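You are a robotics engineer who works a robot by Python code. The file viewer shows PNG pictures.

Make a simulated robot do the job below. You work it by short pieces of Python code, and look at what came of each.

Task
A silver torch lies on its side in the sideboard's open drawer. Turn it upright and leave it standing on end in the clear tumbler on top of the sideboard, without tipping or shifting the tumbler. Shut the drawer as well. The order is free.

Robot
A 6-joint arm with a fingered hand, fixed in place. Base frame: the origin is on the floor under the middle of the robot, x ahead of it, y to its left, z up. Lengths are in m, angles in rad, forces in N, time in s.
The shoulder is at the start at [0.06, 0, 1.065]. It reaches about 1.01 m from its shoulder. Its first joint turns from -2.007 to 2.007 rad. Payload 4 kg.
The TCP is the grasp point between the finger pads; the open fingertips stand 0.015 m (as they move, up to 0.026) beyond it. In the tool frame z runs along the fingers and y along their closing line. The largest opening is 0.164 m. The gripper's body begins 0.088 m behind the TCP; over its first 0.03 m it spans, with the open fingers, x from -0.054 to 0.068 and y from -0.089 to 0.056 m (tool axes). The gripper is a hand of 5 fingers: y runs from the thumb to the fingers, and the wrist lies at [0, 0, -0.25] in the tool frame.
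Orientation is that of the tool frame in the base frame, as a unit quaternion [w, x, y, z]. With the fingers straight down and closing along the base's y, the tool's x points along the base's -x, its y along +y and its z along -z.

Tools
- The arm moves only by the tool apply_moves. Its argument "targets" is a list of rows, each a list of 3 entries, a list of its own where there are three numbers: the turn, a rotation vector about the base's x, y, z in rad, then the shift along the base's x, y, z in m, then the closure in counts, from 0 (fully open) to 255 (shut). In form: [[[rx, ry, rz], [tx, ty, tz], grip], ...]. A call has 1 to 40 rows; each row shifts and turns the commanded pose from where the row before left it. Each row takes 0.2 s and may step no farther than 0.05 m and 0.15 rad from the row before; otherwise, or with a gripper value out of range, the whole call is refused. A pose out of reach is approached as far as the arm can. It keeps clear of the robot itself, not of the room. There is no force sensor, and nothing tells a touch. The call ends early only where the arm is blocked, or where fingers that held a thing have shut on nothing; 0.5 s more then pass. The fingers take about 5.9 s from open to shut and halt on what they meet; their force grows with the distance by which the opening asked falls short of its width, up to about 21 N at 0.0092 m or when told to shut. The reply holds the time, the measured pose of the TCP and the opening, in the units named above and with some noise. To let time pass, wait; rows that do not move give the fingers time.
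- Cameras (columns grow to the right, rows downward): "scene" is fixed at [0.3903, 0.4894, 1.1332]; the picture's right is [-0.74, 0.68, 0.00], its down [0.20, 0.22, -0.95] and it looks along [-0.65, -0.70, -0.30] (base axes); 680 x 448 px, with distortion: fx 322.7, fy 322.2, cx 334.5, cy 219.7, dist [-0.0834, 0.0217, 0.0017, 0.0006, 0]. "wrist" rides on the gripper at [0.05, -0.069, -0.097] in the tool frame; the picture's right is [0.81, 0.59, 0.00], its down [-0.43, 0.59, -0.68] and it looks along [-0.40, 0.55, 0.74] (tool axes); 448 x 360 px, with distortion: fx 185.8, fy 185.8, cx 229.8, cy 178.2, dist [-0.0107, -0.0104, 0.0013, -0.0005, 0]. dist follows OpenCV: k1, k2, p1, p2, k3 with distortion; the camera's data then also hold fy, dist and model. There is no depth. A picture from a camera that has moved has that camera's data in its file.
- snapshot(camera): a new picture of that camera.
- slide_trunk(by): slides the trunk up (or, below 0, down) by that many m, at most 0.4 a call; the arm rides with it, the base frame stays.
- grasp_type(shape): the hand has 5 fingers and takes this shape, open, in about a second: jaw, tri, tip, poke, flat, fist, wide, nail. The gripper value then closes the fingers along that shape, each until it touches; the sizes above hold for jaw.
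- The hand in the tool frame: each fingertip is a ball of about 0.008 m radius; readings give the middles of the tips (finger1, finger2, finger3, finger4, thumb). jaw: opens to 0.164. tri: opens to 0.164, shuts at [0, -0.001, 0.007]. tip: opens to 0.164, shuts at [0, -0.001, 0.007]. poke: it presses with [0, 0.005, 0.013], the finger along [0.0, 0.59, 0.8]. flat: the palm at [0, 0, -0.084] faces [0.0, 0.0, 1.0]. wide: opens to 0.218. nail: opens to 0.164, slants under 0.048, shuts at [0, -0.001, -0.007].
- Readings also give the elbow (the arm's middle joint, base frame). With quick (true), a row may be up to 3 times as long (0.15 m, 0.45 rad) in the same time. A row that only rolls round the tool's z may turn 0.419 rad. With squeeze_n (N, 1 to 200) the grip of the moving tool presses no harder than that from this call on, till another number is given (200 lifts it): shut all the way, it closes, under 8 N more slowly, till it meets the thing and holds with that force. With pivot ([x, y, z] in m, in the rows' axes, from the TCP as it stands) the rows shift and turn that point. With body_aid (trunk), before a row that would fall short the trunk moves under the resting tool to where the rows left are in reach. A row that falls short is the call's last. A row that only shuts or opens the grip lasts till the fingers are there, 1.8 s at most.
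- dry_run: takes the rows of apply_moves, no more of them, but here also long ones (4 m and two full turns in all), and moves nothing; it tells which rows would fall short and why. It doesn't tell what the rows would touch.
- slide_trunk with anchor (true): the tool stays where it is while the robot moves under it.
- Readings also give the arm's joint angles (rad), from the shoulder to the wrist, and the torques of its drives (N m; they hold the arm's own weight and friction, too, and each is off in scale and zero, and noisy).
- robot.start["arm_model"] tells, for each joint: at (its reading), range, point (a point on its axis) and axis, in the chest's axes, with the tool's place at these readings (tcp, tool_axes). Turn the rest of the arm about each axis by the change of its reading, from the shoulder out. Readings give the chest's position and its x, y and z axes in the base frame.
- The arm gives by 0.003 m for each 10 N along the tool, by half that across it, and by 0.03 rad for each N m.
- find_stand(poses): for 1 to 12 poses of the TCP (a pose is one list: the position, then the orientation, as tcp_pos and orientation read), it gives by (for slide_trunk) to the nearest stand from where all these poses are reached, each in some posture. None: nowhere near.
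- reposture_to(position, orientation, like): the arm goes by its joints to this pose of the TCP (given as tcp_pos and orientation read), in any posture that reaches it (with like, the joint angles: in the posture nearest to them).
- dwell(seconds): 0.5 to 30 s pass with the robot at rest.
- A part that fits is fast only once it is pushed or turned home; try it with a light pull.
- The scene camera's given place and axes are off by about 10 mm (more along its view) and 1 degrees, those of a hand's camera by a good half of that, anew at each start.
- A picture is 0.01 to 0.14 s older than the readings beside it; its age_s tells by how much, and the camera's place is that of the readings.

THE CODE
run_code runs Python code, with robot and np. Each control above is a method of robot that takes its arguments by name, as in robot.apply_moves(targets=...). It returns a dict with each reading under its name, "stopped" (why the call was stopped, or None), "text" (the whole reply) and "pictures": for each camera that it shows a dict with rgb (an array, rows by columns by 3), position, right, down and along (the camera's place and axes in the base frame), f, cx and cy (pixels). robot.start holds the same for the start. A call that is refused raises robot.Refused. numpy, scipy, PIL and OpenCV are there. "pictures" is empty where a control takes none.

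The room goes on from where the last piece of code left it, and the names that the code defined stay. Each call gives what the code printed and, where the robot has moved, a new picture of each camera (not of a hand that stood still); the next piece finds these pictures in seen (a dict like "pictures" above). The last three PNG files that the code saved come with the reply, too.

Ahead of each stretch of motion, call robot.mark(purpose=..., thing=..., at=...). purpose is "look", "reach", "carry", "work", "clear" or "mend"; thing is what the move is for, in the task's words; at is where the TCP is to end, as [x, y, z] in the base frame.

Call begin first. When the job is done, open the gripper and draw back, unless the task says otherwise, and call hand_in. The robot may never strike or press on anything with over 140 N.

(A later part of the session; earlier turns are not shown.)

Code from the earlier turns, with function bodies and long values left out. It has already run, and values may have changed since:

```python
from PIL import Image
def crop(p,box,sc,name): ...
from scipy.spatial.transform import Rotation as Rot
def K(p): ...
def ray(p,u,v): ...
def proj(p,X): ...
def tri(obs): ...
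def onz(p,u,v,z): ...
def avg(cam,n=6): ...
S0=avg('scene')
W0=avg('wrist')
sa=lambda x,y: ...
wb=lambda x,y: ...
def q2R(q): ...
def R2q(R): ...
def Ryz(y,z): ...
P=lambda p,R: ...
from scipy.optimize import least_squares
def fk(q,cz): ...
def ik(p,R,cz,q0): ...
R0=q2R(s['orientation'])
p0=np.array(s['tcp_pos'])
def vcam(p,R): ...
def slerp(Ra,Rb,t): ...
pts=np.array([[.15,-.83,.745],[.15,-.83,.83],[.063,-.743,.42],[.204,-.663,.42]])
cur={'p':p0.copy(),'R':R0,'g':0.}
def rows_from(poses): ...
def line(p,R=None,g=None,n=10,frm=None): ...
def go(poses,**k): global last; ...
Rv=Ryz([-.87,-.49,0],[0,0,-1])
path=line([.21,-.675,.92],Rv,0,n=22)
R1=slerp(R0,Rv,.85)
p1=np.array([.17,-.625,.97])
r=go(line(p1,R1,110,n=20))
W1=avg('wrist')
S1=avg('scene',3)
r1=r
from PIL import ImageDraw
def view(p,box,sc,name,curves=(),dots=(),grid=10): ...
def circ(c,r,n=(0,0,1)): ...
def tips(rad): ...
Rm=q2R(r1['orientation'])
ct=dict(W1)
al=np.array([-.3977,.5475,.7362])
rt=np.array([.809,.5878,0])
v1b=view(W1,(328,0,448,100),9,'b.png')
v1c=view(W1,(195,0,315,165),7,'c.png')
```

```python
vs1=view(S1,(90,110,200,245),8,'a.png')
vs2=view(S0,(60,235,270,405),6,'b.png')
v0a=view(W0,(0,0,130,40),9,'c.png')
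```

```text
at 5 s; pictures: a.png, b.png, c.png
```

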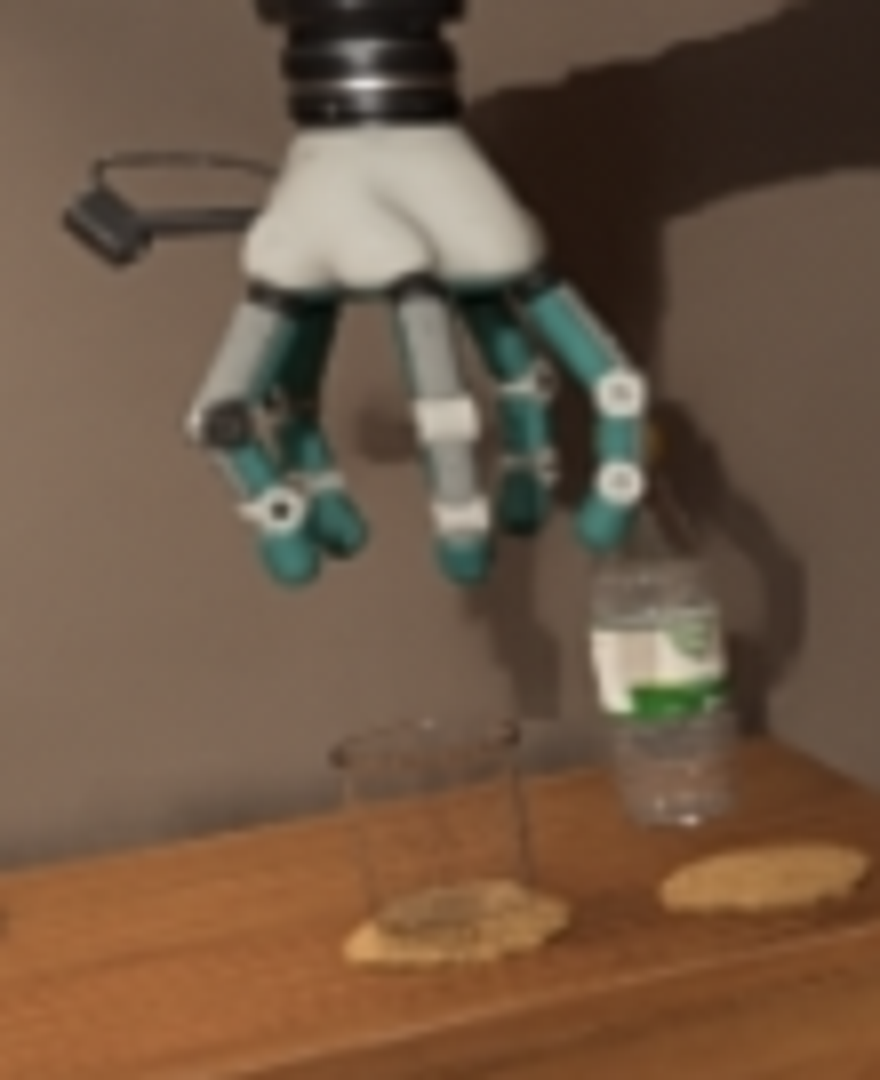

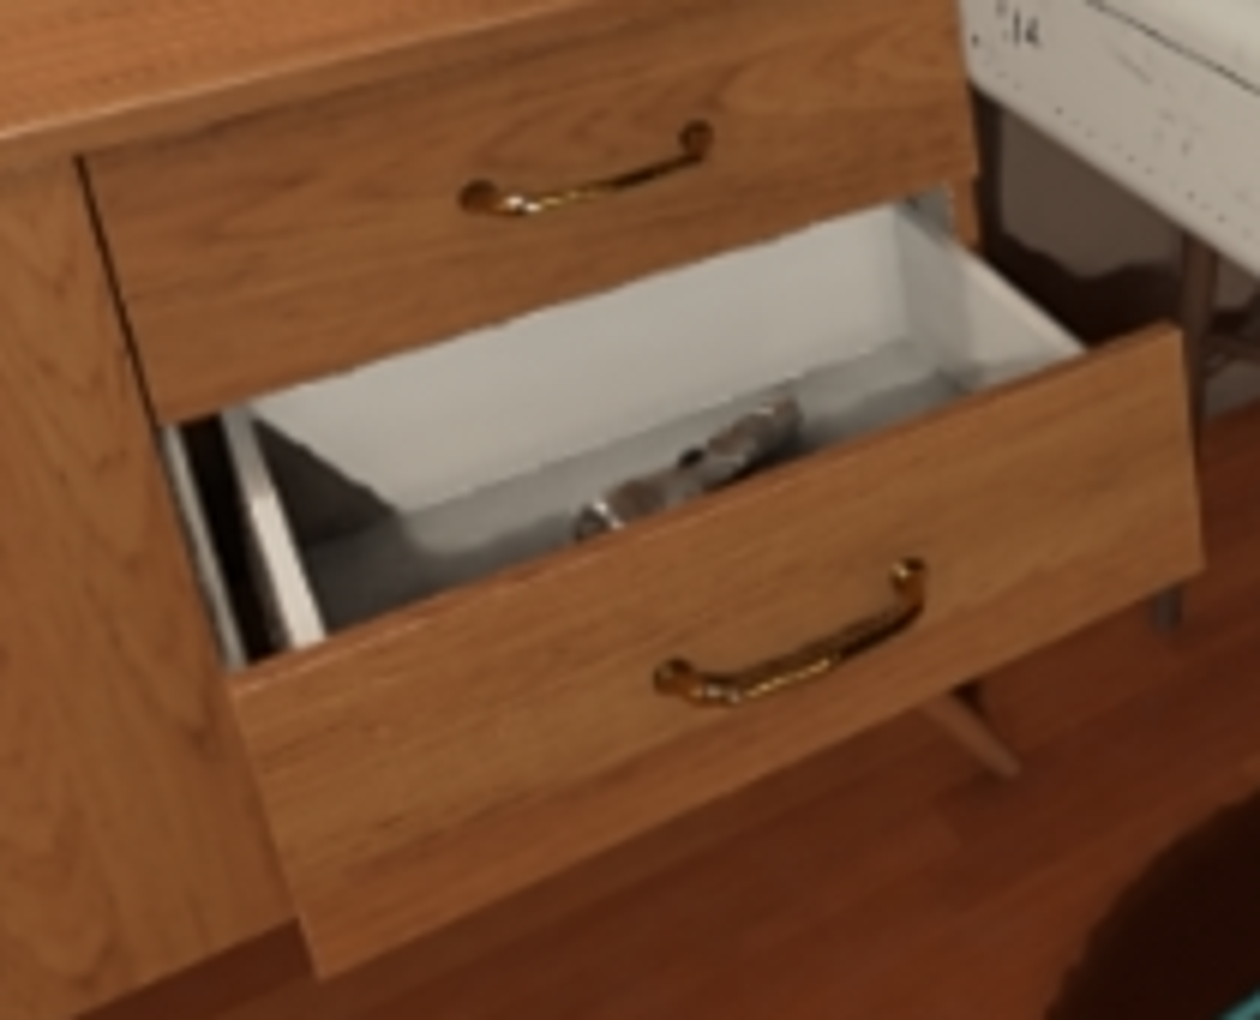

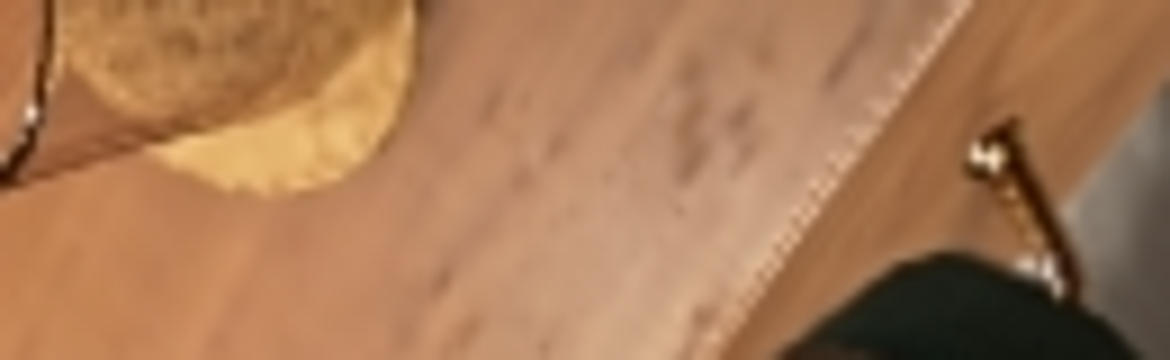

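```python
CW=np.zeros(6);CS=np.zeros(6)
def cor(p,cw=None,cs=None):
    c=(CW if cw is None else cw) if p['f']<200 else (CS if cs is None else cs)
    M=np.array([p['right'],p['down'],p['along']]).T
    U,_,Vt=np.linalg.svd(M);M=U@Vt
    q=dict(p);q['position']=np.array(p['position'])+M@c[:3];M=M@Rot.from_rotvec(c[3:]).as_matrix()
    q['right'],q['down'],q['along']=M.T;return q
ta=lambda x,y:(ct,110+x/5-.5,70+y/5-.5)
sh0=lambda x,y:(S0,190+x/8-.5,10+y/8-.5)
st=lambda x,y:(S0,120+x/12-.5,185+y/12-.5)
sb=lambda x,y:(S0,140+x/12-.5,285+y/12-.5)
wc=lambda x,y:(W0,110+x/10-.5,y/10-.5)
T1=Rm.apply(tips(.0547))+r1['tcp_pos'];T0=R0.apply(tips(.09))+p0;tt=tips(.0547)
known=[(tt[2],ta(579,728),.5),(tt[1],ta(908,583),.6),(tt[3],ta(250,579),.6),(tt[0],ta(862,204),1),(tt[4],ta(292,184),1),
 (T1[4],vs1(294,563),.5),(T1[0],vs1(344,535),.5),(T1[3],vs1(465,560),.5),(T1[1],vs1(521,512),.5),(T1[2],vs1(600,528),.5),
 (T0[3],sh0(134,915),.5),(T0[2],sh0(332,912),.5),(T0[4],sh0(281,908),.5)]
points={'uh-':[vs2(696,138),v0a(990,146),v1c(686,555)],'uh+':[vs2(479,196),v1c(584,52)],
 'btn':[sb(422,315),wc(309,384),v1c(433,350)],
 'fc-':[vs2(1179,331),wb(1062,287),v1c(146,1106)],'fc+':[vs2(233,690),wb(628,633)],
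 'lh-':[vs2(908,574),wb(897,425)],'lh+':[vs2(673,678),wb(803,502)],
 'blue':[wc(772,722),v1c(124,686)],'floorc':[v1c(181,877),wb(985,262)]}
circles={'rim':([.15,-.83,.83,.04],[v1b(*a) for a in[(900,22),(800,100),(700,225),(630,350),(592,500),(603,610),(670,678),(780,703),(900,682),(1000,630)]]+[v0a(*a) for a in[(50,20),(42,85),(15,160)]]+[st(*a) for a in[(143,238),(412,203),(285,187),(260,243)]]),
 'coaster':([.15,-.83,.745,.05],[v1b(*a) for a in[(300,10),(215,130),(158,280),(145,410),(190,540),(330,615),(440,600),(700,405),(780,275),(810,150),(780,45)]]+[v0a(*a) for a in[(416,30),(395,115),(340,178),(270,195),(190,172)]]+[st(*a) for a in[(157,525),(495,465),(380,422),(300,540)]])}
def ba():
    global CW,CS,PT,CI
    pk=list(points);ck=list(circles)
    x0=np.r_[CW,CS,np.concatenate([tri(points[k])[0] for k in pk]),np.concatenate([circles[k][0] for k in ck])]
    th=np.linspace(0,2*np.pi,121)
    def f(x,show=False):
        cw,cs=x[:6],x[6:12];cache={}
        def C(p):
            if id(p) not in cache: cache[id(p)]=cor(p,cw,cs)
            return cache[id(p)]
        res=[cw/[.004,.004,.004,.007,.007,.007],cs/[.008,.008,.015,.012,.012,.012]]
        for X,o,sg in known:
            e=proj(C(o[0]),X)[0]-o[1:];res.append(e/sg)
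            if show: print('k',e.round(1),end=';')
        i=12
        for k in pk:
            e=[proj(C(o[0]),x[i:i+3])[0]-o[1:] for o in points[k]];res.append(np.ravel(e)/.6)
            if show: print('\n',k,x[i:i+3],np.round(e,1).tolist(),end='')
            i+=3
        for k in ck:
            c=x[i:i+4];i+=4;X=c[:3]+c[3]*np.c_[np.cos(th),np.sin(th),0*th];e=[];pc={}
            for o in circles[k][1]:
                if id(o[0]) not in pc: pc[id(o[0])]=proj(C(o[0]),X)
                uv=pc[id(o[0])];a=uv[:-1];d=np.diff(uv,axis=0);w=np.array(o[1:])-a
                t=np.clip((w*d).sum(1)/(d*d).sum(1),0,1);dd=np.linalg.norm(w-t[:,None]*d,axis=1);j=dd.argmin()
                e.append(dd[j]*np.sign(d[j,0]*w[j,1]-d[j,1]*w[j,0]))
            res.append(np.array(e)/.7)
            if show: print('\n',k,c,np.round(e,1).tolist(),end='')
        return np.concatenate(res)
    r=least_squares(f,x0,loss='soft_l1',x_scale=.01,f_scale=1.5);f(r.x,True)
    CW,CS=r.x[:6],r.x[6:12];print('\nCW',CW,'CS',CS)
    PT={k:r.x[12+3*i:15+3*i] for i,k in enumerate(pk)};n=12+3*len(pk);CI={k:r.x[n+4*i:n+4*i+4] for i,k in enumerate(ck)}
ba()
```

```text
k [ 0.1 -0.6];k [0.2 0.3];k [-0.6 -0.4];k [ 0.2 -0.4];k [0.1 1.9];k [ 0.1 -0.5];k [-0.4 -0.5];k [-0.7 -0.6];k [-0.4 -0. ];k [-0.7 -0.3];k [0.6 0.6];k [-0.   0.6];k [0.2 0.5];
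 uh- [ 0.0947 -0.7399  0.6328] [[0.0, -0.4], [0.4, 0.0], [0.1, -0.3]]
 uh+ [ 0.2207 -0.7395  0.6319] [[0.2, -0.1], [-0.0, -0.1]]
 btn [ 0.1422 -0.6947  0.4415] [[0.1, -0.2], [0.3, 0.0], [0.0, -0.3]]
 fc- [-0.0852 -0.4627  0.5446] [[-0.2, 0.0], [0.3, 0.4], [0.6, -0.1]]
 fc+ [ 0.3994 -0.4643  0.5433] [[0.0, 0.0], [-0.1, 0.0]]
 lh- [ 0.0966 -0.4471  0.4702] [[0.2, 0.0], [-0.3, 0.1]]
 lh+ [ 0.2204 -0.4477  0.4658] [[0.8, 0.1], [-1.8, 0.3]]
 blue [ 0.0801 -0.5286  0.4707] [[0.2, 0.5], [0.6, -0.1]]
 floorc [-0.0333 -0.4956  0.4236] [[-0.7, 0.1], [-0.2, -0.5]]
 rim [ 0.1519 -0.8469  0.8364  0.0384] [0.2, -0.1, -0.5, -0.1, 0.0, 0.5, -0.4, -0.5, 0.2, 0.2, 0.3, 0.2, 0.4, 0.2, -0.1, 0.2, -0.2]
 coaster [ 0.1526 -0.8455  0.7453  0.049 ] [0.4, 0.4, 0.1, 0.0, -0.3, -0.0, 0.1, 0.0, 0.6, 0.4, -2.2, 0.3, -0.3, -0.3, -0.1, -0.3, 0.2, -0.0, 2.1, -0.2]
CW [ 0.0021 -0.0017 -0.0002 -0.0046  0.0095 -0.0115] CS [-0.004  -0.0001  0.0192 -0.0045 -0.0086  0.0029]
at 5 s; pictures: none, as the robot has not moved
```

```python
def oz(o,z): return onz(cor(o[0]),o[1],o[2],z)
print('handle front',[oz(v1c(*a),.632) for a in[(448,215),(472,360),(535,520)]])
print('top edge',[oz(v1c(*a),.741) for a in[(625,20),(715,520)]])
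print('head',oz(v1c(330,146),.425),oz(v1c(272,290),.425),'tail',oz(v1c(608,452),.42),oz(v1c(567,500),.42))
r=robot.slide_trunk(by=-.2);print(r['text']);cur['p']=cur['p']+[0,0,-.2];r2=r
W2=avg('wrist');S2=avg('scene',3)
v2a=view(W2,(150,0,400,160),5,'a.png')
```

```text
handle front [array([ 0.2021, -0.6981,  0.632 ]), array([ 0.1682, -0.6942,  0.632 ]), array([ 0.1215, -0.6997,  0.632 ])]
top edge [array([ 0.2296, -0.7285,  0.741 ]), array([ 0.138, -0.728,  0.741])]
head [ 0.217 -0.68   0.425] [ 0.1837 -0.6422  0.425 ] tail [ 0.0723 -0.7536  0.42  ] [ 0.0608 -0.7325  0.42  ]
t: 8.2
tcp_pos: [0.1711, -0.6246, 0.7723]
orientation: [-0.002, 0.776, -0.631, -0.001]
opening: 0.0931
shape: jaw
fingertips: [[0.0519, -0.0169, 0.0063], [0.0327, 0.0436, 0.0072], [-0.032, 0.0434, 0.0063], [-0.0523, -0.0157, 0.0072], [-0.0006, -0.0551, 0.0071]]
joint angles: [1.395, 0.637, 0.0, 1.286, 0.002, 1.222, 1.543]
joint torques: [0.11, -22.04, -0.61, -11.12, -0.19, 0.06, 0.06]
elbow: [0.1022, -0.237, 1.127]
trunk travel left (down, up): [-0.393, 0.597]
chest position: [-0.0003, -0.0008, 0.8653]
chest axes: [[1.0, 0.0, -0.0001], [0.0, 1.0, 0.0015], [0.0001, -0.0015, 1.0]]
at 8 s; pictures: scene, wrist, a.png
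```

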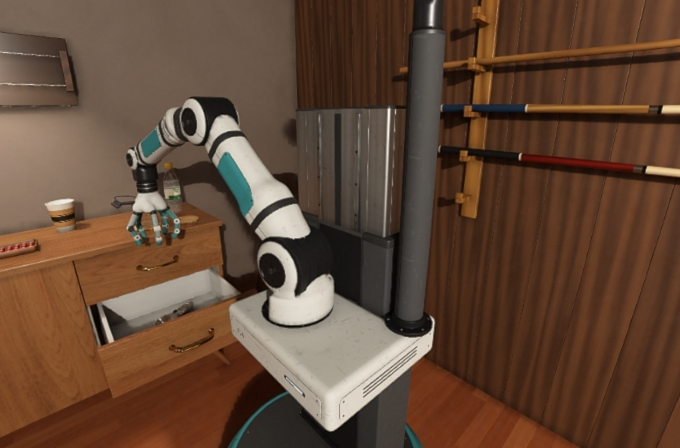

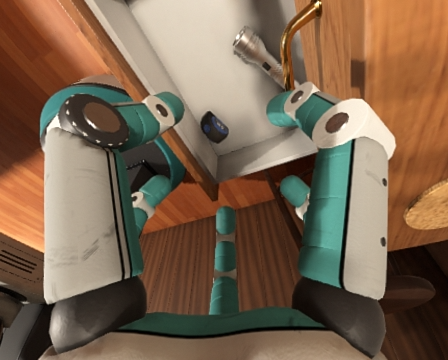

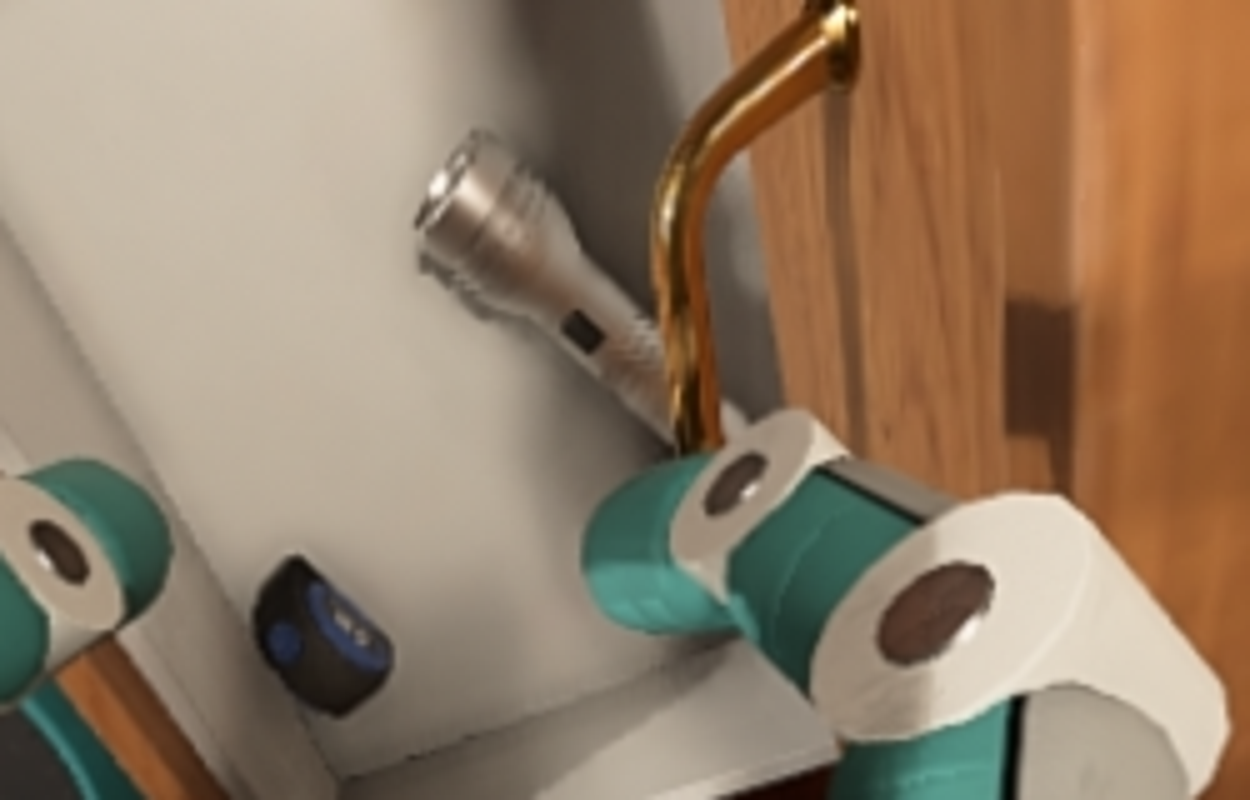

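```python
points['btn'].append(v2a(583,332));points['blue'].append(v2a(284,640));points['uh+'].append(v2a(845,35))
points['floorc']=[v1c(181,877),v2a(343,778)]
circles['coaster']=(circles['coaster'][0],[o for i,o in enumerate(circles['coaster'][1]) if i not in(10,18)])
ba()
v2b=view(W2,(225,15,305,95),13,'a.png')
v1d=view(W1,(225,12,290,77),16,'b.png')
v2c=view(W2,(180,130,330,220),7,'c.png')
```

```text
k [ 0.2 -0.6];k [0.2 0.2];k [-0.5 -0.3];k [ 0.1 -0.3];k [-0.   2.1];k [ 0.  -0.5];k [-0.4 -0.4];k [-0.7 -0.6];k [-0.4  0.1];k [-0.7 -0.3];k [0.7 0.6];k [0.  0.6];k [0.2 0.6];
 uh- [ 0.0945 -0.7394  0.6337] [[0.1, -0.4], [0.3, 0.0], [0.1, -0.2]]
 uh+ [ 0.2198 -0.7396  0.6334] [[0.4, -0.2], [0.3, 0.1], [-0.2, -0.2]]
 btn [ 0.1419 -0.6938  0.4434] [[0.2, -0.2], [0.3, 0.0], [-0.2, -0.3], [0.2, -0.0]]
 fc- [-0.0848 -0.4624  0.5458] [[-0.2, 0.0], [0.3, 0.4], [0.5, -0.1]]
 fc+ [ 0.3988 -0.4641  0.5442] [[-0.0, -0.0], [0.0, -0.0]]
 lh- [ 0.0967 -0.4468  0.4717] [[0.2, 0.0], [-0.2, 0.1]]
 lh+ [ 0.2201 -0.4473  0.4672] [[0.8, 0.1], [-1.8, 0.3]]
 blue [ 0.0805 -0.5278  0.4697] [[0.3, 0.5], [0.3, -0.5], [0.1, 0.2]]
 floorc [-0.047  -0.4914  0.3965] [[0.2, 0.0], [-0.1, -0.0]]
 rim [ 0.1517 -0.8465  0.8368  0.0384] [0.2, -0.1, -0.5, -0.1, -0.0, 0.5, -0.4, -0.5, 0.2, 0.2, 0.5, 0.3, 0.4, 0.1, -0.2, 0.3, -0.3]
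 coaster [ 0.1524 -0.846   0.7447  0.0495] [0.1, 0.2, 0.0, 0.0, -0.1, 0.1, 0.1, -0.2, 0.2, -0.1, 0.2, -0.2, -0.1, 0.1, -0.2, 0.1, 0.1, -0.6]
CW [ 0.0022 -0.002  -0.0002 -0.0061  0.009  -0.0105] CS [-0.0047  0.0023  0.0204 -0.0022 -0.0085  0.0038]
at 8 s; pictures: a.png, b.png, c.png
```

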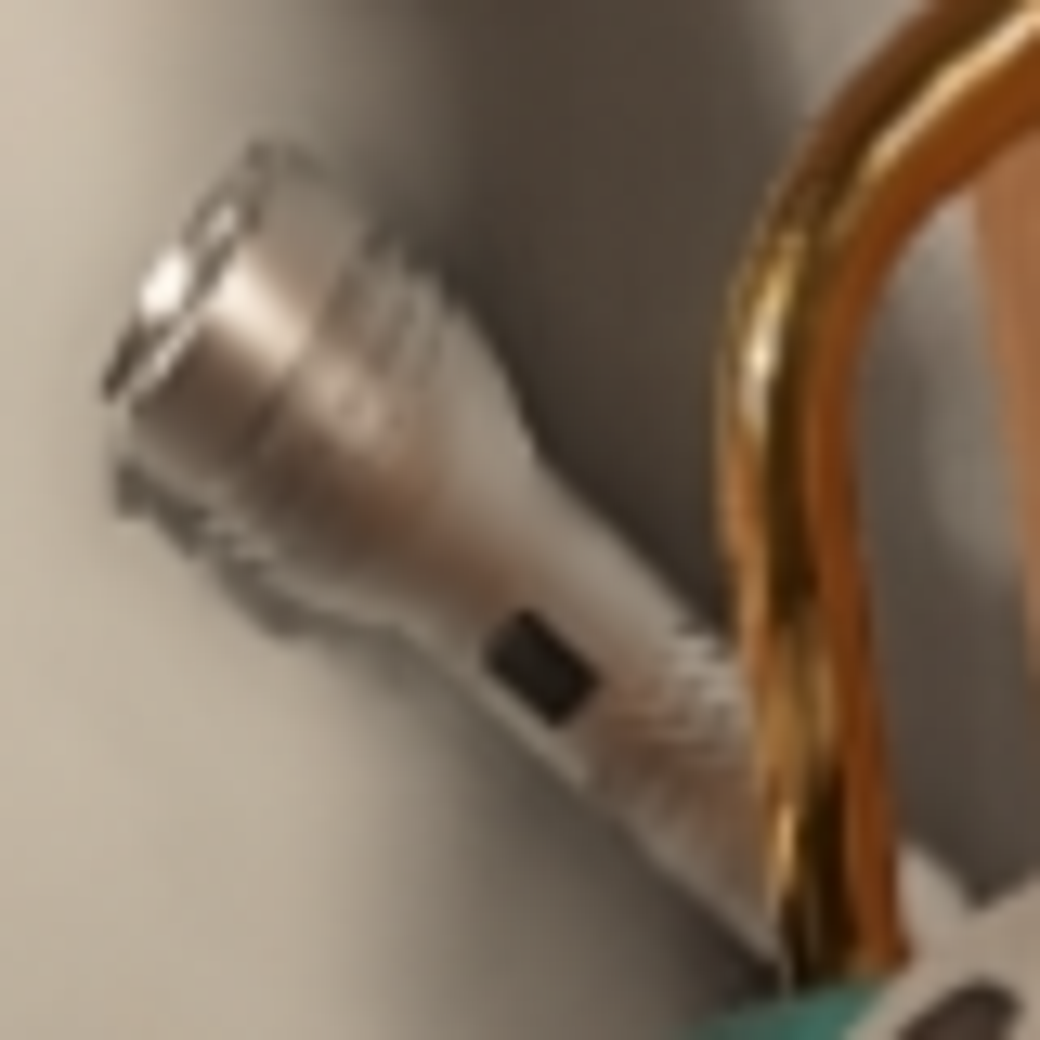

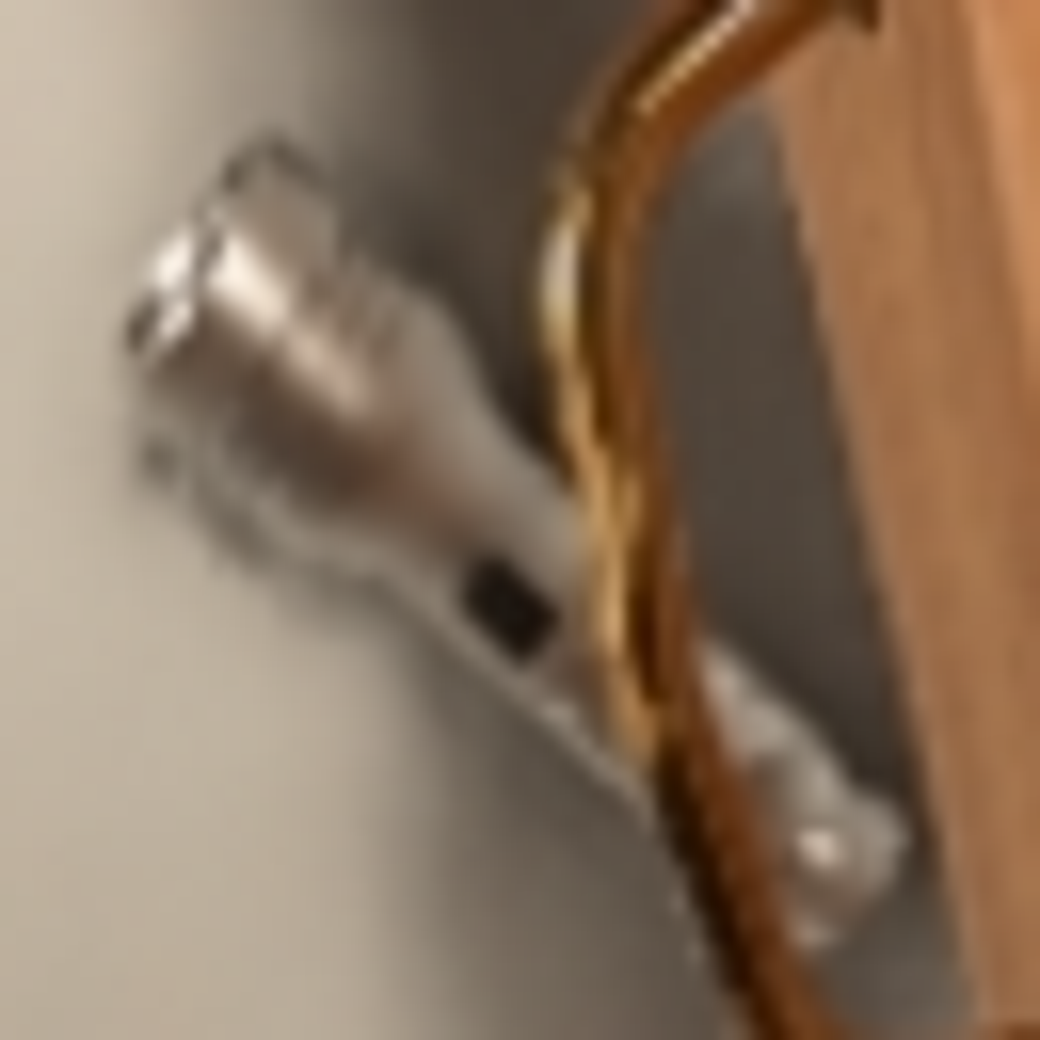

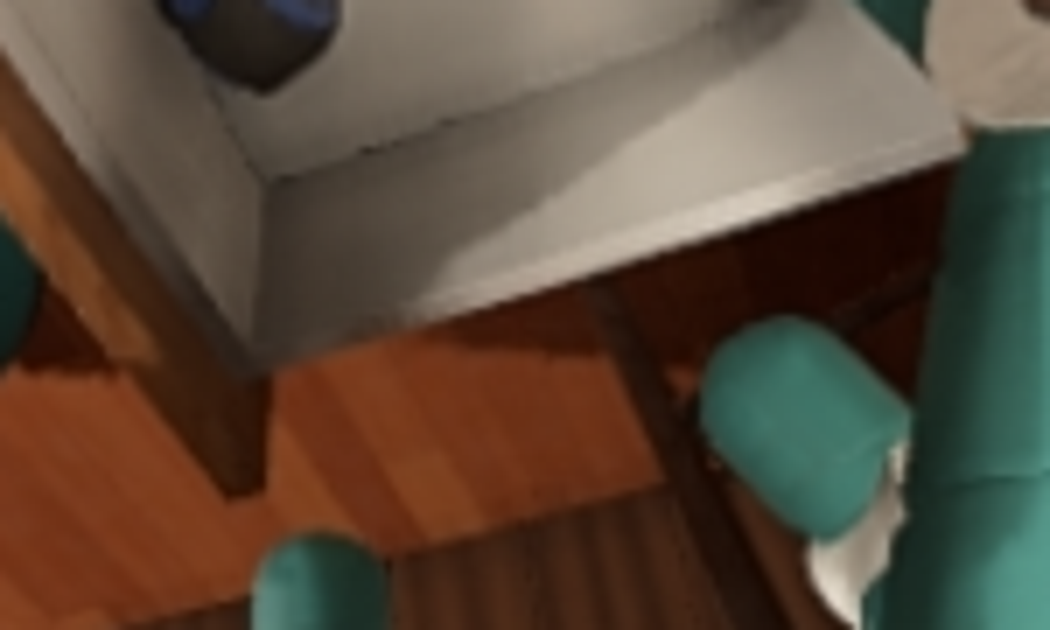

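```python
points.pop('lh-');points.pop('lh+');points['fc-'].append(v2c(228,496));ba()
for z in(.427,):
    for a,b in[((270,143),(110,440)),((450,300),(275,585)),((535,455),(400,625)),((720,635),(590,790))]:
        A,B=oz(v2b(*a),z),oz(v2b(*b),z);print((A+B)/2,np.linalg.norm(A-B))
A,B=oz(v1d(905,835),.421),oz(v1d(810,950),.421);print('tail',(A+B)/2,np.linalg.norm(A-B))
A,B=oz(wc(312,60),.421),oz(wc(403,100),.421);print('tail',(A+B)/2,np.linalg.norm(A-B))
prof=[(0,.0225),(.016,.0225),(.037,.0215),(.058,.0145),(.09,.0145),(.14,.0145),(.158,.0145)]
def tcurves(H,d,p=None):
    d=np.array(d)/np.linalg.norm(d);cs=[circ(H+d*a,r,d) for a,r in (prof[0],prof[2],prof[3],prof[-1])]
    if p is not None:
        n=np.cross(d,H-p['position']);n/=np.linalg.norm(n)
        for sg in(1,-1): cs.append(np.array([H+d*a+sg*n*r for a,r in prof]))
    return cs
H=np.array([.2025,-.660,.4305]);d=np.array([-.858,-.51,-.06]);d/=np.linalg.norm(d)
def sheet(items,name):
    ims=[]
    for p,box,sc in items:
        c=cor(p);view(c,box,sc,'t.jpg',curves=tcurves(H,d,c));ims.append(Image.open('t.jpg').copy())
    Wd=max(i.width for i in ims);Hh=max(i.height for i in ims)
    o=Image.new('RGB',(2*Wd,Hh*((len(ims)+1)//2)))
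    for k,i in enumerate(ims):o.paste(i,(k%2*Wd,k//2*Hh))
    o.save(name)
sheet([(W2,(225,15,305,95),8),(W1,(225,12,290,77),10),(W0,(110,0,175,65),10),(S0,(145,285,200,340),12)],'a.png')
```

```text
k [ 0.2 -0.6];k [0.2 0.2];k [-0.4 -0.3];k [ 0.1 -0.3];k [0.1 2.1];k [ 0.1 -0.4];k [-0.4 -0.4];k [-0.6 -0.6];k [-0.4  0. ];k [-0.6 -0.3];k [0.6 0.5];k [0.  0.5];k [0.  0.4];
 uh- [ 0.0945 -0.7399  0.6328] [[0.2, -0.3], [0.2, 0.0], [0.1, -0.3]]
 uh+ [ 0.22   -0.7399  0.6331] [[0.5, -0.3], [0.3, 0.2], [-0.2, -0.2]]
 btn [ 0.1421 -0.6943  0.4422] [[0.4, -0.3], [0.2, 0.1], [-0.2, -0.2], [0.2, -0.1]]
 fc- [-0.0848 -0.4632  0.5424] [[0.0, 0.3], [0.0, 0.1], [0.7, -0.6], [-0.2, 0.6]]
 fc+ [ 0.4004 -0.4647  0.5439] [[0.2, 0.1], [-0.4, 0.2]]
 blue [ 0.0804 -0.5279  0.4685] [[0.3, 0.6], [0.3, -0.4], [0.2, 0.2]]
 floorc [-0.046  -0.4923  0.3974] [[0.2, 0.0], [-0.1, -0.0]]
 rim [ 0.1517 -0.8471  0.8365  0.0384] [0.2, -0.1, -0.5, -0.1, -0.0, 0.5, -0.5, -0.5, 0.2, 0.2, 0.4, 0.3, 0.5, 0.0, -0.1, 0.3, -0.3]
 coaster [ 0.1524 -0.8467  0.7442  0.0496] [0.1, 0.2, 0.0, 0.0, -0.2, 0.0, 0.1, -0.2, 0.2, -0.1, 0.2, -0.2, -0.1, 0.1, -0.3, 0.0, 0.1, -0.6]
CW [ 0.0021 -0.0018 -0.0004 -0.0049  0.0096 -0.0105] CS [-0.0077  0.0019  0.0175 -0.0042 -0.0054  0.0063]
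[ 0.2058 -0.661   0.427 ] 0.04238306657848809
[ 0.1779 -0.6781  0.427 ] 0.04380521099288163
[ 0.1596 -0.6892  0.427 ] 0.02949361673143578
[ 0.1246 -0.71    0.427 ] 0.028621869496927167
tail [ 0.0675 -0.7424  0.421 ] 0.024739556951460788
tail [ 0.0712 -0.7411  0.421 ] 0.028595875906551296
at 8 s; pictures: a.png
```

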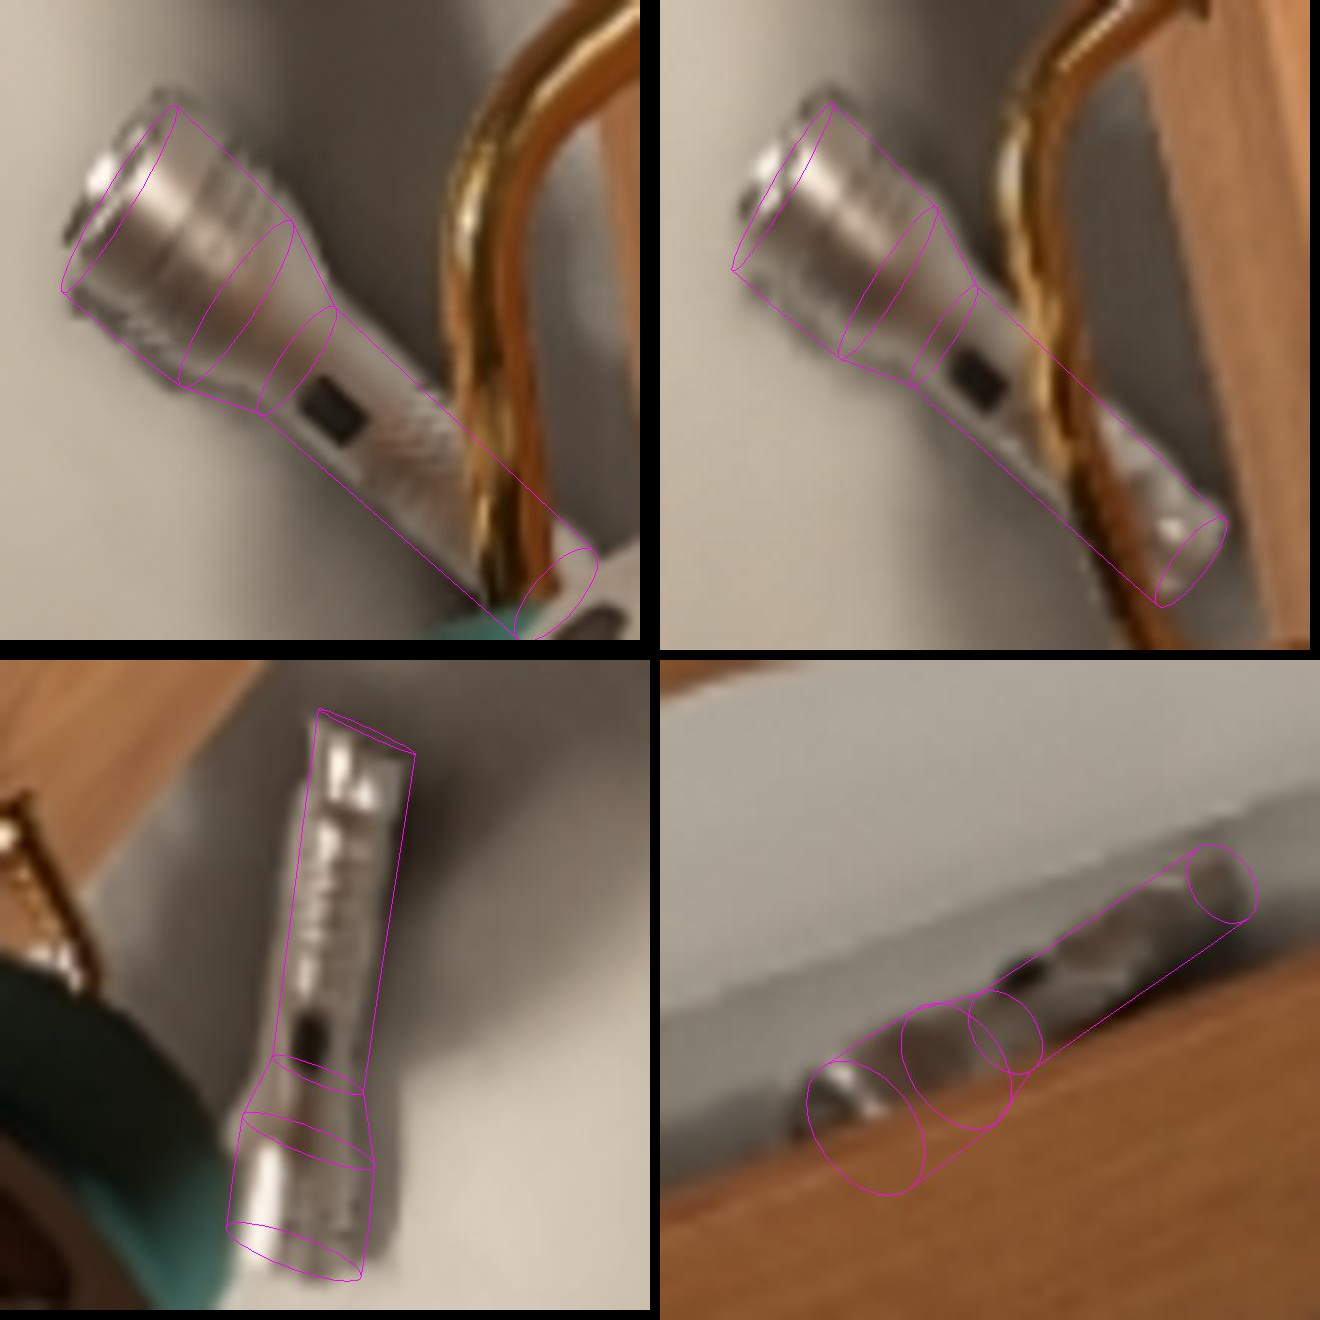

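```python
prof=[(0,.022),(.016,.022),(.036,.0215),(.058,.0145),(.09,.0145),(.14,.0145),(.16,.014)]
H=np.array([.2058,-.6610,.428]);d=np.array([-.860,-.507,-.06]);d/=np.linalg.norm(d)
def seg(a,b,r,n=5): return [np.r_[np.array(a)+(np.array(b)-np.array(a))*t,r] for t in np.linspace(0,1,n)]
def hand(g,shape='tri'):
    out={}
    for i,az in enumerate(np.radians([-18,54,126,198,270])):
        e=np.array([np.cos(az),np.sin(az),0]);z=np.array([0,0,1.]);rad=.09-.082*g/255
        if shape=='tri' and i in(0,3): ch=[(.045,-.09),(.082,-.055),(.106,-.028),(.119,-.012)]
        else: ch=[(.045,-.09),(np.interp(rad,[.008,.055,.09],[.05,.072,.075]),-.046),(np.interp(rad,[.008,.055,.09],[.025,.065,.087]),-.011),(rad,.007)]
        out['f%d'%(i+1)]=np.array(sum([seg(e*a[0]+z*a[1],e*b[0]+z*b[1],r) for a,b,r in zip(ch,ch[1:],(.012,.01,.009))],[]))
    th=np.linspace(0,2*np.pi,12,endpoint=False)
    out['palm']=np.array([[.043*np.cos(t),.043*np.sin(t),-.1,.015] for t in th]+[[0,0,-.125,.045]]+seg([0,0,-.15],[0,0,-.22],.036)+[[0,0,-.25,.052]])
    out['cam']=np.array([[.056,-.077,-.108,.024]])
    return out
def box(lo,hi):
    lo,hi=np.array(lo),np.array(hi)
    def f(X):
        q=np.maximum(lo-X,X-hi);return np.linalg.norm(np.maximum(q,0),axis=1)+np.minimum(q.max(1),0)
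    return f
def cyl(c,r,z0,z1):
    def f(X):
        q=np.c_[np.linalg.norm(X[:,:2]-c,axis=1)-r,np.maximum(z0-X[:,2],X[:,2]-z1)];return np.linalg.norm(np.maximum(q,0),axis=1)+np.minimum(q.max(1),0)
    return f
OB={'top':box([-.1,-1.15,.72],[1,-.728,.741]),'face':box([-.1,-1.1,.545],[1,-.741,.72]),'uh':box([.085,-.75,.622],[.23,-.694,.643]),
 'front':box([-.085,-.492,.37],[.4,-.463,.544]),'floor':box([-.05,-.82,.38],[.37,-.49,.404]),'s1':box([-.06,-.82,.38],[-.045,-.49,.52]),'s2':box([.36,-.82,.38],[.375,-.49,.52]),
 'tape':cyl([.07,-.535],.038,.4,.472),'tumbler':cyl([.152,-.847],.04,.74,.838)}
def clear(poses,extra=None,shape='tri',lim=.04,gmax=255):
    best={}
    for i,(p,R,g) in enumerate(poses):
        h=hand(min(g,gmax),shape)
        if extra is not None:h['torch']=extra
        for n,S in h.items():
            X=R.apply(S[:,:3])+p
            for o,f in OB.items():
                v=(f(X)-S[:,3]).min()
                if v<best.get((n,o),(lim,))[0]:best[(n,o)]=(round(float(v),4),i)
    print(sorted(best.items(),key=lambda a:a[1]))
def grasp_pose(H,d,al=11,be=5,de=3,sc=.029,low=.002):
    z=np.array([0,0,-1.]);z-=d*(z@d);z/=np.linalg.norm(z);x=-d;B=Rot.from_matrix(np.c_[x,np.cross(z,x),z])
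    R=B*Rot.from_euler('x',-be,degrees=True)*Rot.from_euler('y',-al,degrees=True)*Rot.from_euler('z',de,degrees=True)
    return H+d*sc+R.apply([0,0,low-.007]),R
pg,RG=grasp_pose(H,d);print(pg,RG.as_matrix(),'torch dir in tool',RG.inv().apply(d))
from scipy.interpolate import PchipInterpolator
def spline(keys,n):
    # keys: (time fraction, p, R, g); starts from the commanded pose, eases in and out
    ks=[(0,cur['p'],cur['R'],cur['g'])]+list(keys);t=[k[0] for k in ks];Rr=ks[len(ks)//2][2]
    f=PchipInterpolator(t,np.array([np.r_[k[1],(k[2]*Rr.inv()).as_rotvec(),k[3]] for k in ks]))
    u=np.arange(1,n+1)/n;u=.5*u+.5*u*u*(3-2*u)
    return [(v[:3],Rot.from_rotvec(v[3:6])*Rr,float(np.clip(v[6],0,255))) for v in f(u)]
ph=pg+[0.003,.035,.075]
path=spline([(.5,np.array([.183,-.592,.65]),slerp(cur['R'],RG,.65),62),(1,ph,RG,120)],18)
clear([(cur['p'],cur['R'],0)]+path+line(pg,RG,135,6,frm=path[-1]))
print(robot.dry_run(targets=rows_from(path+line(pg,RG,135,6,frm=path[-1])))['text'])
```

```text
[ 0.1812 -0.675   0.4312] [[ 0.8874  0.4556 -0.0701]
 [ 0.4434 -0.8852 -0.1406]
 [-0.1261  0.0937 -0.9876]] torch dir in tool [-0.9803  0.0514  0.1908]
[(('f5', 'floor'), (0.0069, 24)), (('f3', 'uh'), (0.0075, 14)), (('palm', 'uh'), (0.0097, 24)), (('f2', 'floor'), (0.0114, 24)), (('f1', 'floor'), (0.0123, 24)), (('f3', 'floor'), (0.0183, 24)), (('f3', 'face'), (0.0184, 21)), (('palm', 'face'), (0.0236, 24)), (('f1', 'top'), (0.0246, 2)), (('f2', 'uh'), (0.0294, 10)), (('f2', 'top'), (0.0338, 0)), (('cam', 'front'), (0.0358, 21))]
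every row is in reach
fingertips at the last pose, as now bent (base frame): [[0.22, -0.637, 0.417], [0.23, -0.7, 0.425], [0.173, -0.729, 0.433], [0.128, -0.685, 0.43], [0.156, -0.627, 0.42]]
at 8 s; pictures: scene, wrist
```

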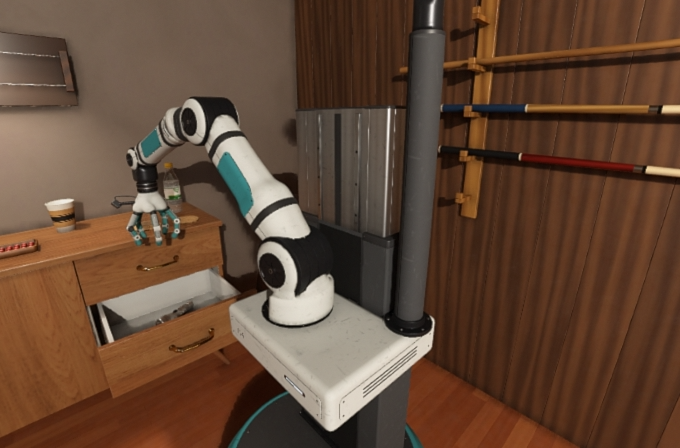

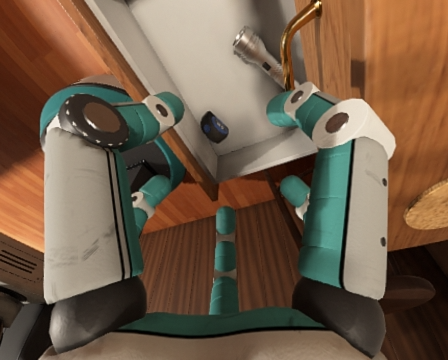

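```python
pg,RG=grasp_pose(H,d,be=7)
ph=pg+[0.003,.043,.065]
path=spline([(.45,np.array([.183,-.582,.67]),slerp(cur['R'],RG,.6),62),(.75,np.array([.184,-.592,.56]),slerp(cur['R'],RG,.92),100),(1,ph,RG,125)],18)
clear([(cur['p'],cur['R'],0)]+path+line(pg,RG,135,6,frm=path[-1]))
print(max(np.linalg.norm(a[0]) for a in rows_from(path)))
if max(np.linalg.norm(a[0]) for a in rows_from(path))>.148:
    path=spline([(.45,np.array([.183,-.582,.67]),slerp(cur['R'],RG,.6),62),(.75,np.array([.184,-.592,.56]),slerp(cur['R'],RG,.92),100),(1,ph,RG,125)],21)
robot.mark(purpose='reach',thing='silver torch',at=pg.tolist())
r=robot.grasp_type(shape='tri');print(r['text'])
r3=go(path)
W3=avg('wrist');S3=avg('scene',3)
c=cor(W3);view(c,(0,0,448,360),2.8,'a.png',curves=tcurves(H,d,c))
```

```text
[(('f5', 'floor'), (0.0053, 24)), (('f1', 'floor'), (0.0113, 24)), (('f2', 'floor'), (0.0127, 24)), (('palm', 'uh'), (0.0154, 24)), (('f3', 'floor'), (0.0195, 24)), (('f1', 'front'), (0.0205, 13)), (('cam', 'front'), (0.0232, 20)), (('f3', 'face'), (0.0253, 21)), (('palm', 'face'), (0.0266, 24)), (('f1', 'top'), (0.0286, 1)), (('f3', 'uh'), (0.0292, 13)), (('f5', 'front'), (0.0296, 13)), (('f2', 'top'), (0.0338, 0)), (('f4', 'floor'), (0.0393, 24))]
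0.16101007291441796
t: 9.1
tcp_pos: [0.1711, -0.6244, 0.7723]
orientation: [-0.002, 0.776, -0.631, -0.001]
opening: 0.1584
shape: tri
fingertips: [[0.1077, -0.0359, -0.0068], [0.0529, 0.0741, 0.0074], [-0.0533, 0.0728, 0.0071], [-0.1083, -0.0347, -0.0068], [-0.0009, -0.0891, 0.0072]]
joint angles: [1.395, 0.637, 0.0, 1.286, 0.002, 1.222, 1.543]
joint torques: [0.45, -22.12, -0.65, -11.41, -0.27, 0.07, 0.09]
elbow: [0.1022, -0.237, 1.127]
trunk travel left (down, up): [-0.393, 0.597]
chest position: [-0.0003, -0.0008, 0.8653]
chest axes: [[1.0, 0.0, -0.0001], [0.0, 1.0, 0.0015], [0.0001, -0.0015, 1.0]]
t: 13.8
tcp_pos: [0.1841, -0.6316, 0.4977]
orientation: [0.074, 0.97, 0.229, -0.045]
opening: 0.0841
shape: tri
fingertips: [[0.1097, -0.0358, -0.0083], [0.0288, 0.0403, 0.0062], [-0.0285, 0.0402, 0.0053], [-0.1127, -0.0366, -0.0105], [-0.0002, -0.0511, 0.0049]]
joint angles: [1.34, 0.981, 0.0, 1.463, -0.173, 0.553, -0.093]
joint torques: [0.05, -24.08, -0.62, -8.63, -0.41, -0.09, 0.12]
elbow: [0.1324, -0.3053, 1.032]
joints allow a turn about the tool's z of: [2.967, -2.793]
trunk travel left (down, up): [-0.393, 0.597]
chest position: [-0.0002, -0.0009, 0.8653]
chest axes: [[1.0, 0.0, -0.0002], [0.0, 1.0, 0.0016], [0.0002, -0.0016, 1.0]]
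stopped None err [-0.      0.0003  0.0015] [ 0.0061  0.0002 -0.0014]
at 14 s; pictures: scene, wrist, a.png
```

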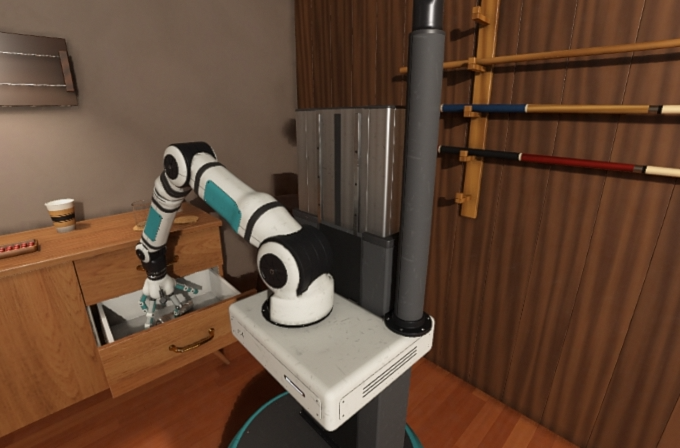

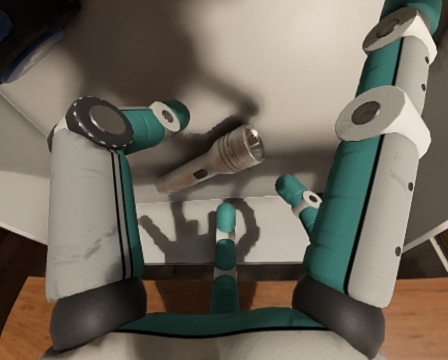

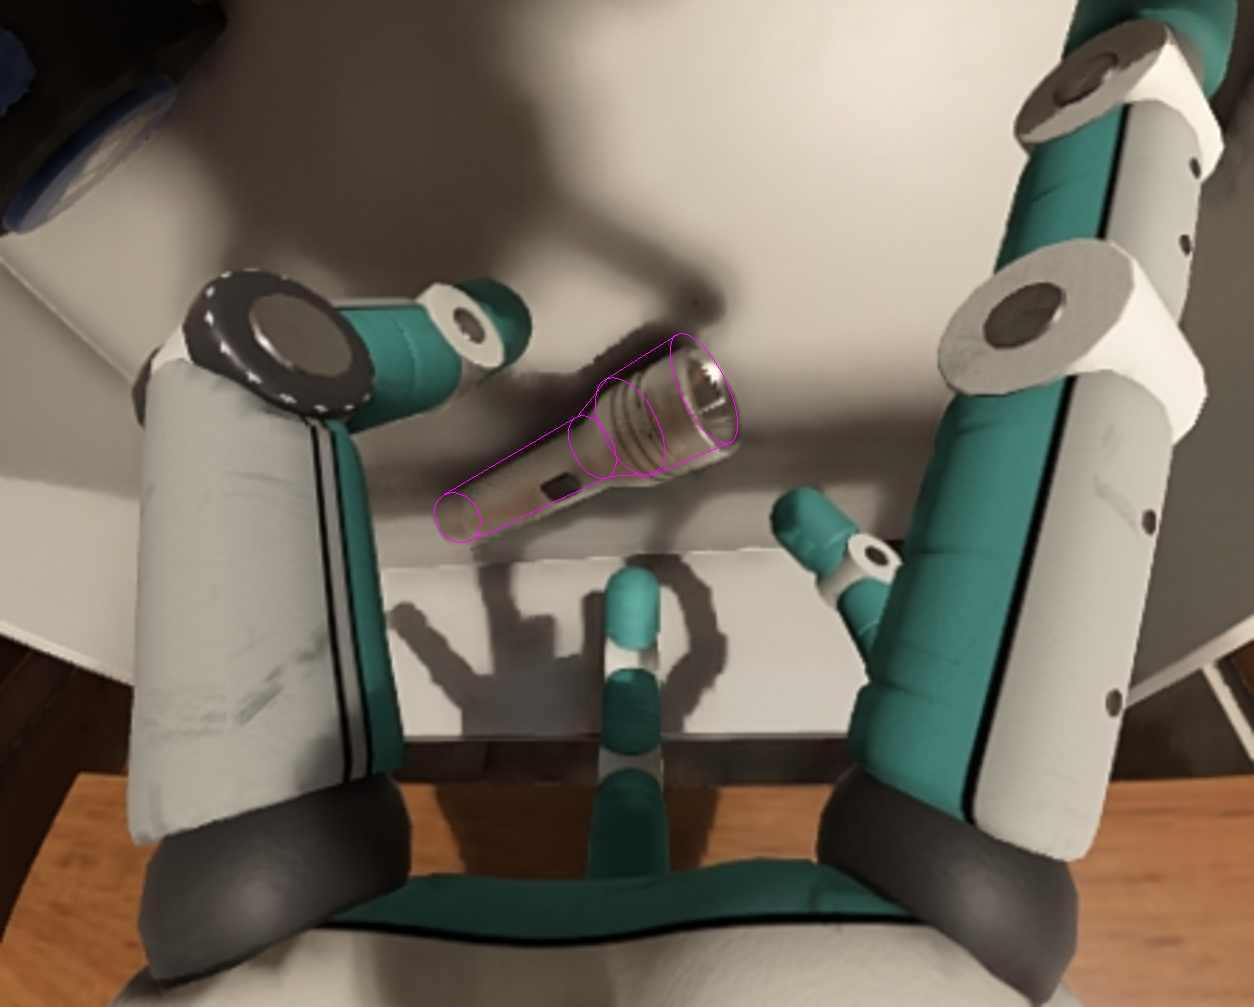

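```python
v3=view(W3,(145,110,275,205),10,'a.png')
v3f=lambda x,y:(W3,x/2.8-.5,y/2.8-.5)
points['btn'].append(v3f(561,488));ba()
```

```text
k [ 0.2 -0.6];k [0.1 0.3];k [-0.4 -0.3];k [ 0.2 -0.2];k [0.2 2.1];k [ 0.1 -0.4];k [-0.3 -0.4];k [-0.6 -0.6];k [-0.4  0.1];k [-0.6 -0.3];k [0.6 0.5];k [0.  0.4];k [0.1 0.4];
 uh- [ 0.0947 -0.74    0.6329] [[0.2, -0.3], [0.3, 0.1], [0.1, -0.3]]
 uh+ [ 0.2202 -0.7398  0.6333] [[0.5, -0.3], [0.3, 0.2], [-0.2, -0.3]]
 btn [ 0.1425 -0.6943  0.4428] [[0.3, -0.3], [0.1, 0.2], [-0.2, -0.3], [0.2, -0.2], [-0.1, -0.0]]
 fc- [-0.0848 -0.4634  0.5425] [[0.0, 0.3], [0.0, 0.1], [0.7, -0.6], [-0.2, 0.6]]
 fc+ [ 0.4003 -0.4646  0.5441] [[0.2, 0.1], [-0.4, 0.2]]
 blue [ 0.0805 -0.528   0.4685] [[0.3, 0.6], [0.4, -0.4], [0.2, 0.1]]
 floorc [-0.0459 -0.4924  0.3976] [[0.2, 0.0], [-0.1, -0.0]]
 rim [ 0.1519 -0.847   0.8366  0.0384] [0.2, -0.1, -0.5, -0.1, -0.0, 0.5, -0.5, -0.5, 0.2, 0.2, 0.4, 0.3, 0.5, -0.0, -0.1, 0.3, -0.3]
 coaster [ 0.1527 -0.8466  0.7443  0.0496] [0.1, 0.2, 0.0, 0.1, -0.2, 0.0, 0.1, -0.2, 0.2, -0.1, 0.2, -0.2, -0.1, 0.1, -0.2, 0.0, 0.1, -0.6]
CW [ 0.002  -0.0018 -0.0004 -0.0048  0.0099 -0.0111] CS [-0.0073  0.002   0.0181 -0.0042 -0.006   0.0065]
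at 14 s; pictures: a.png
```

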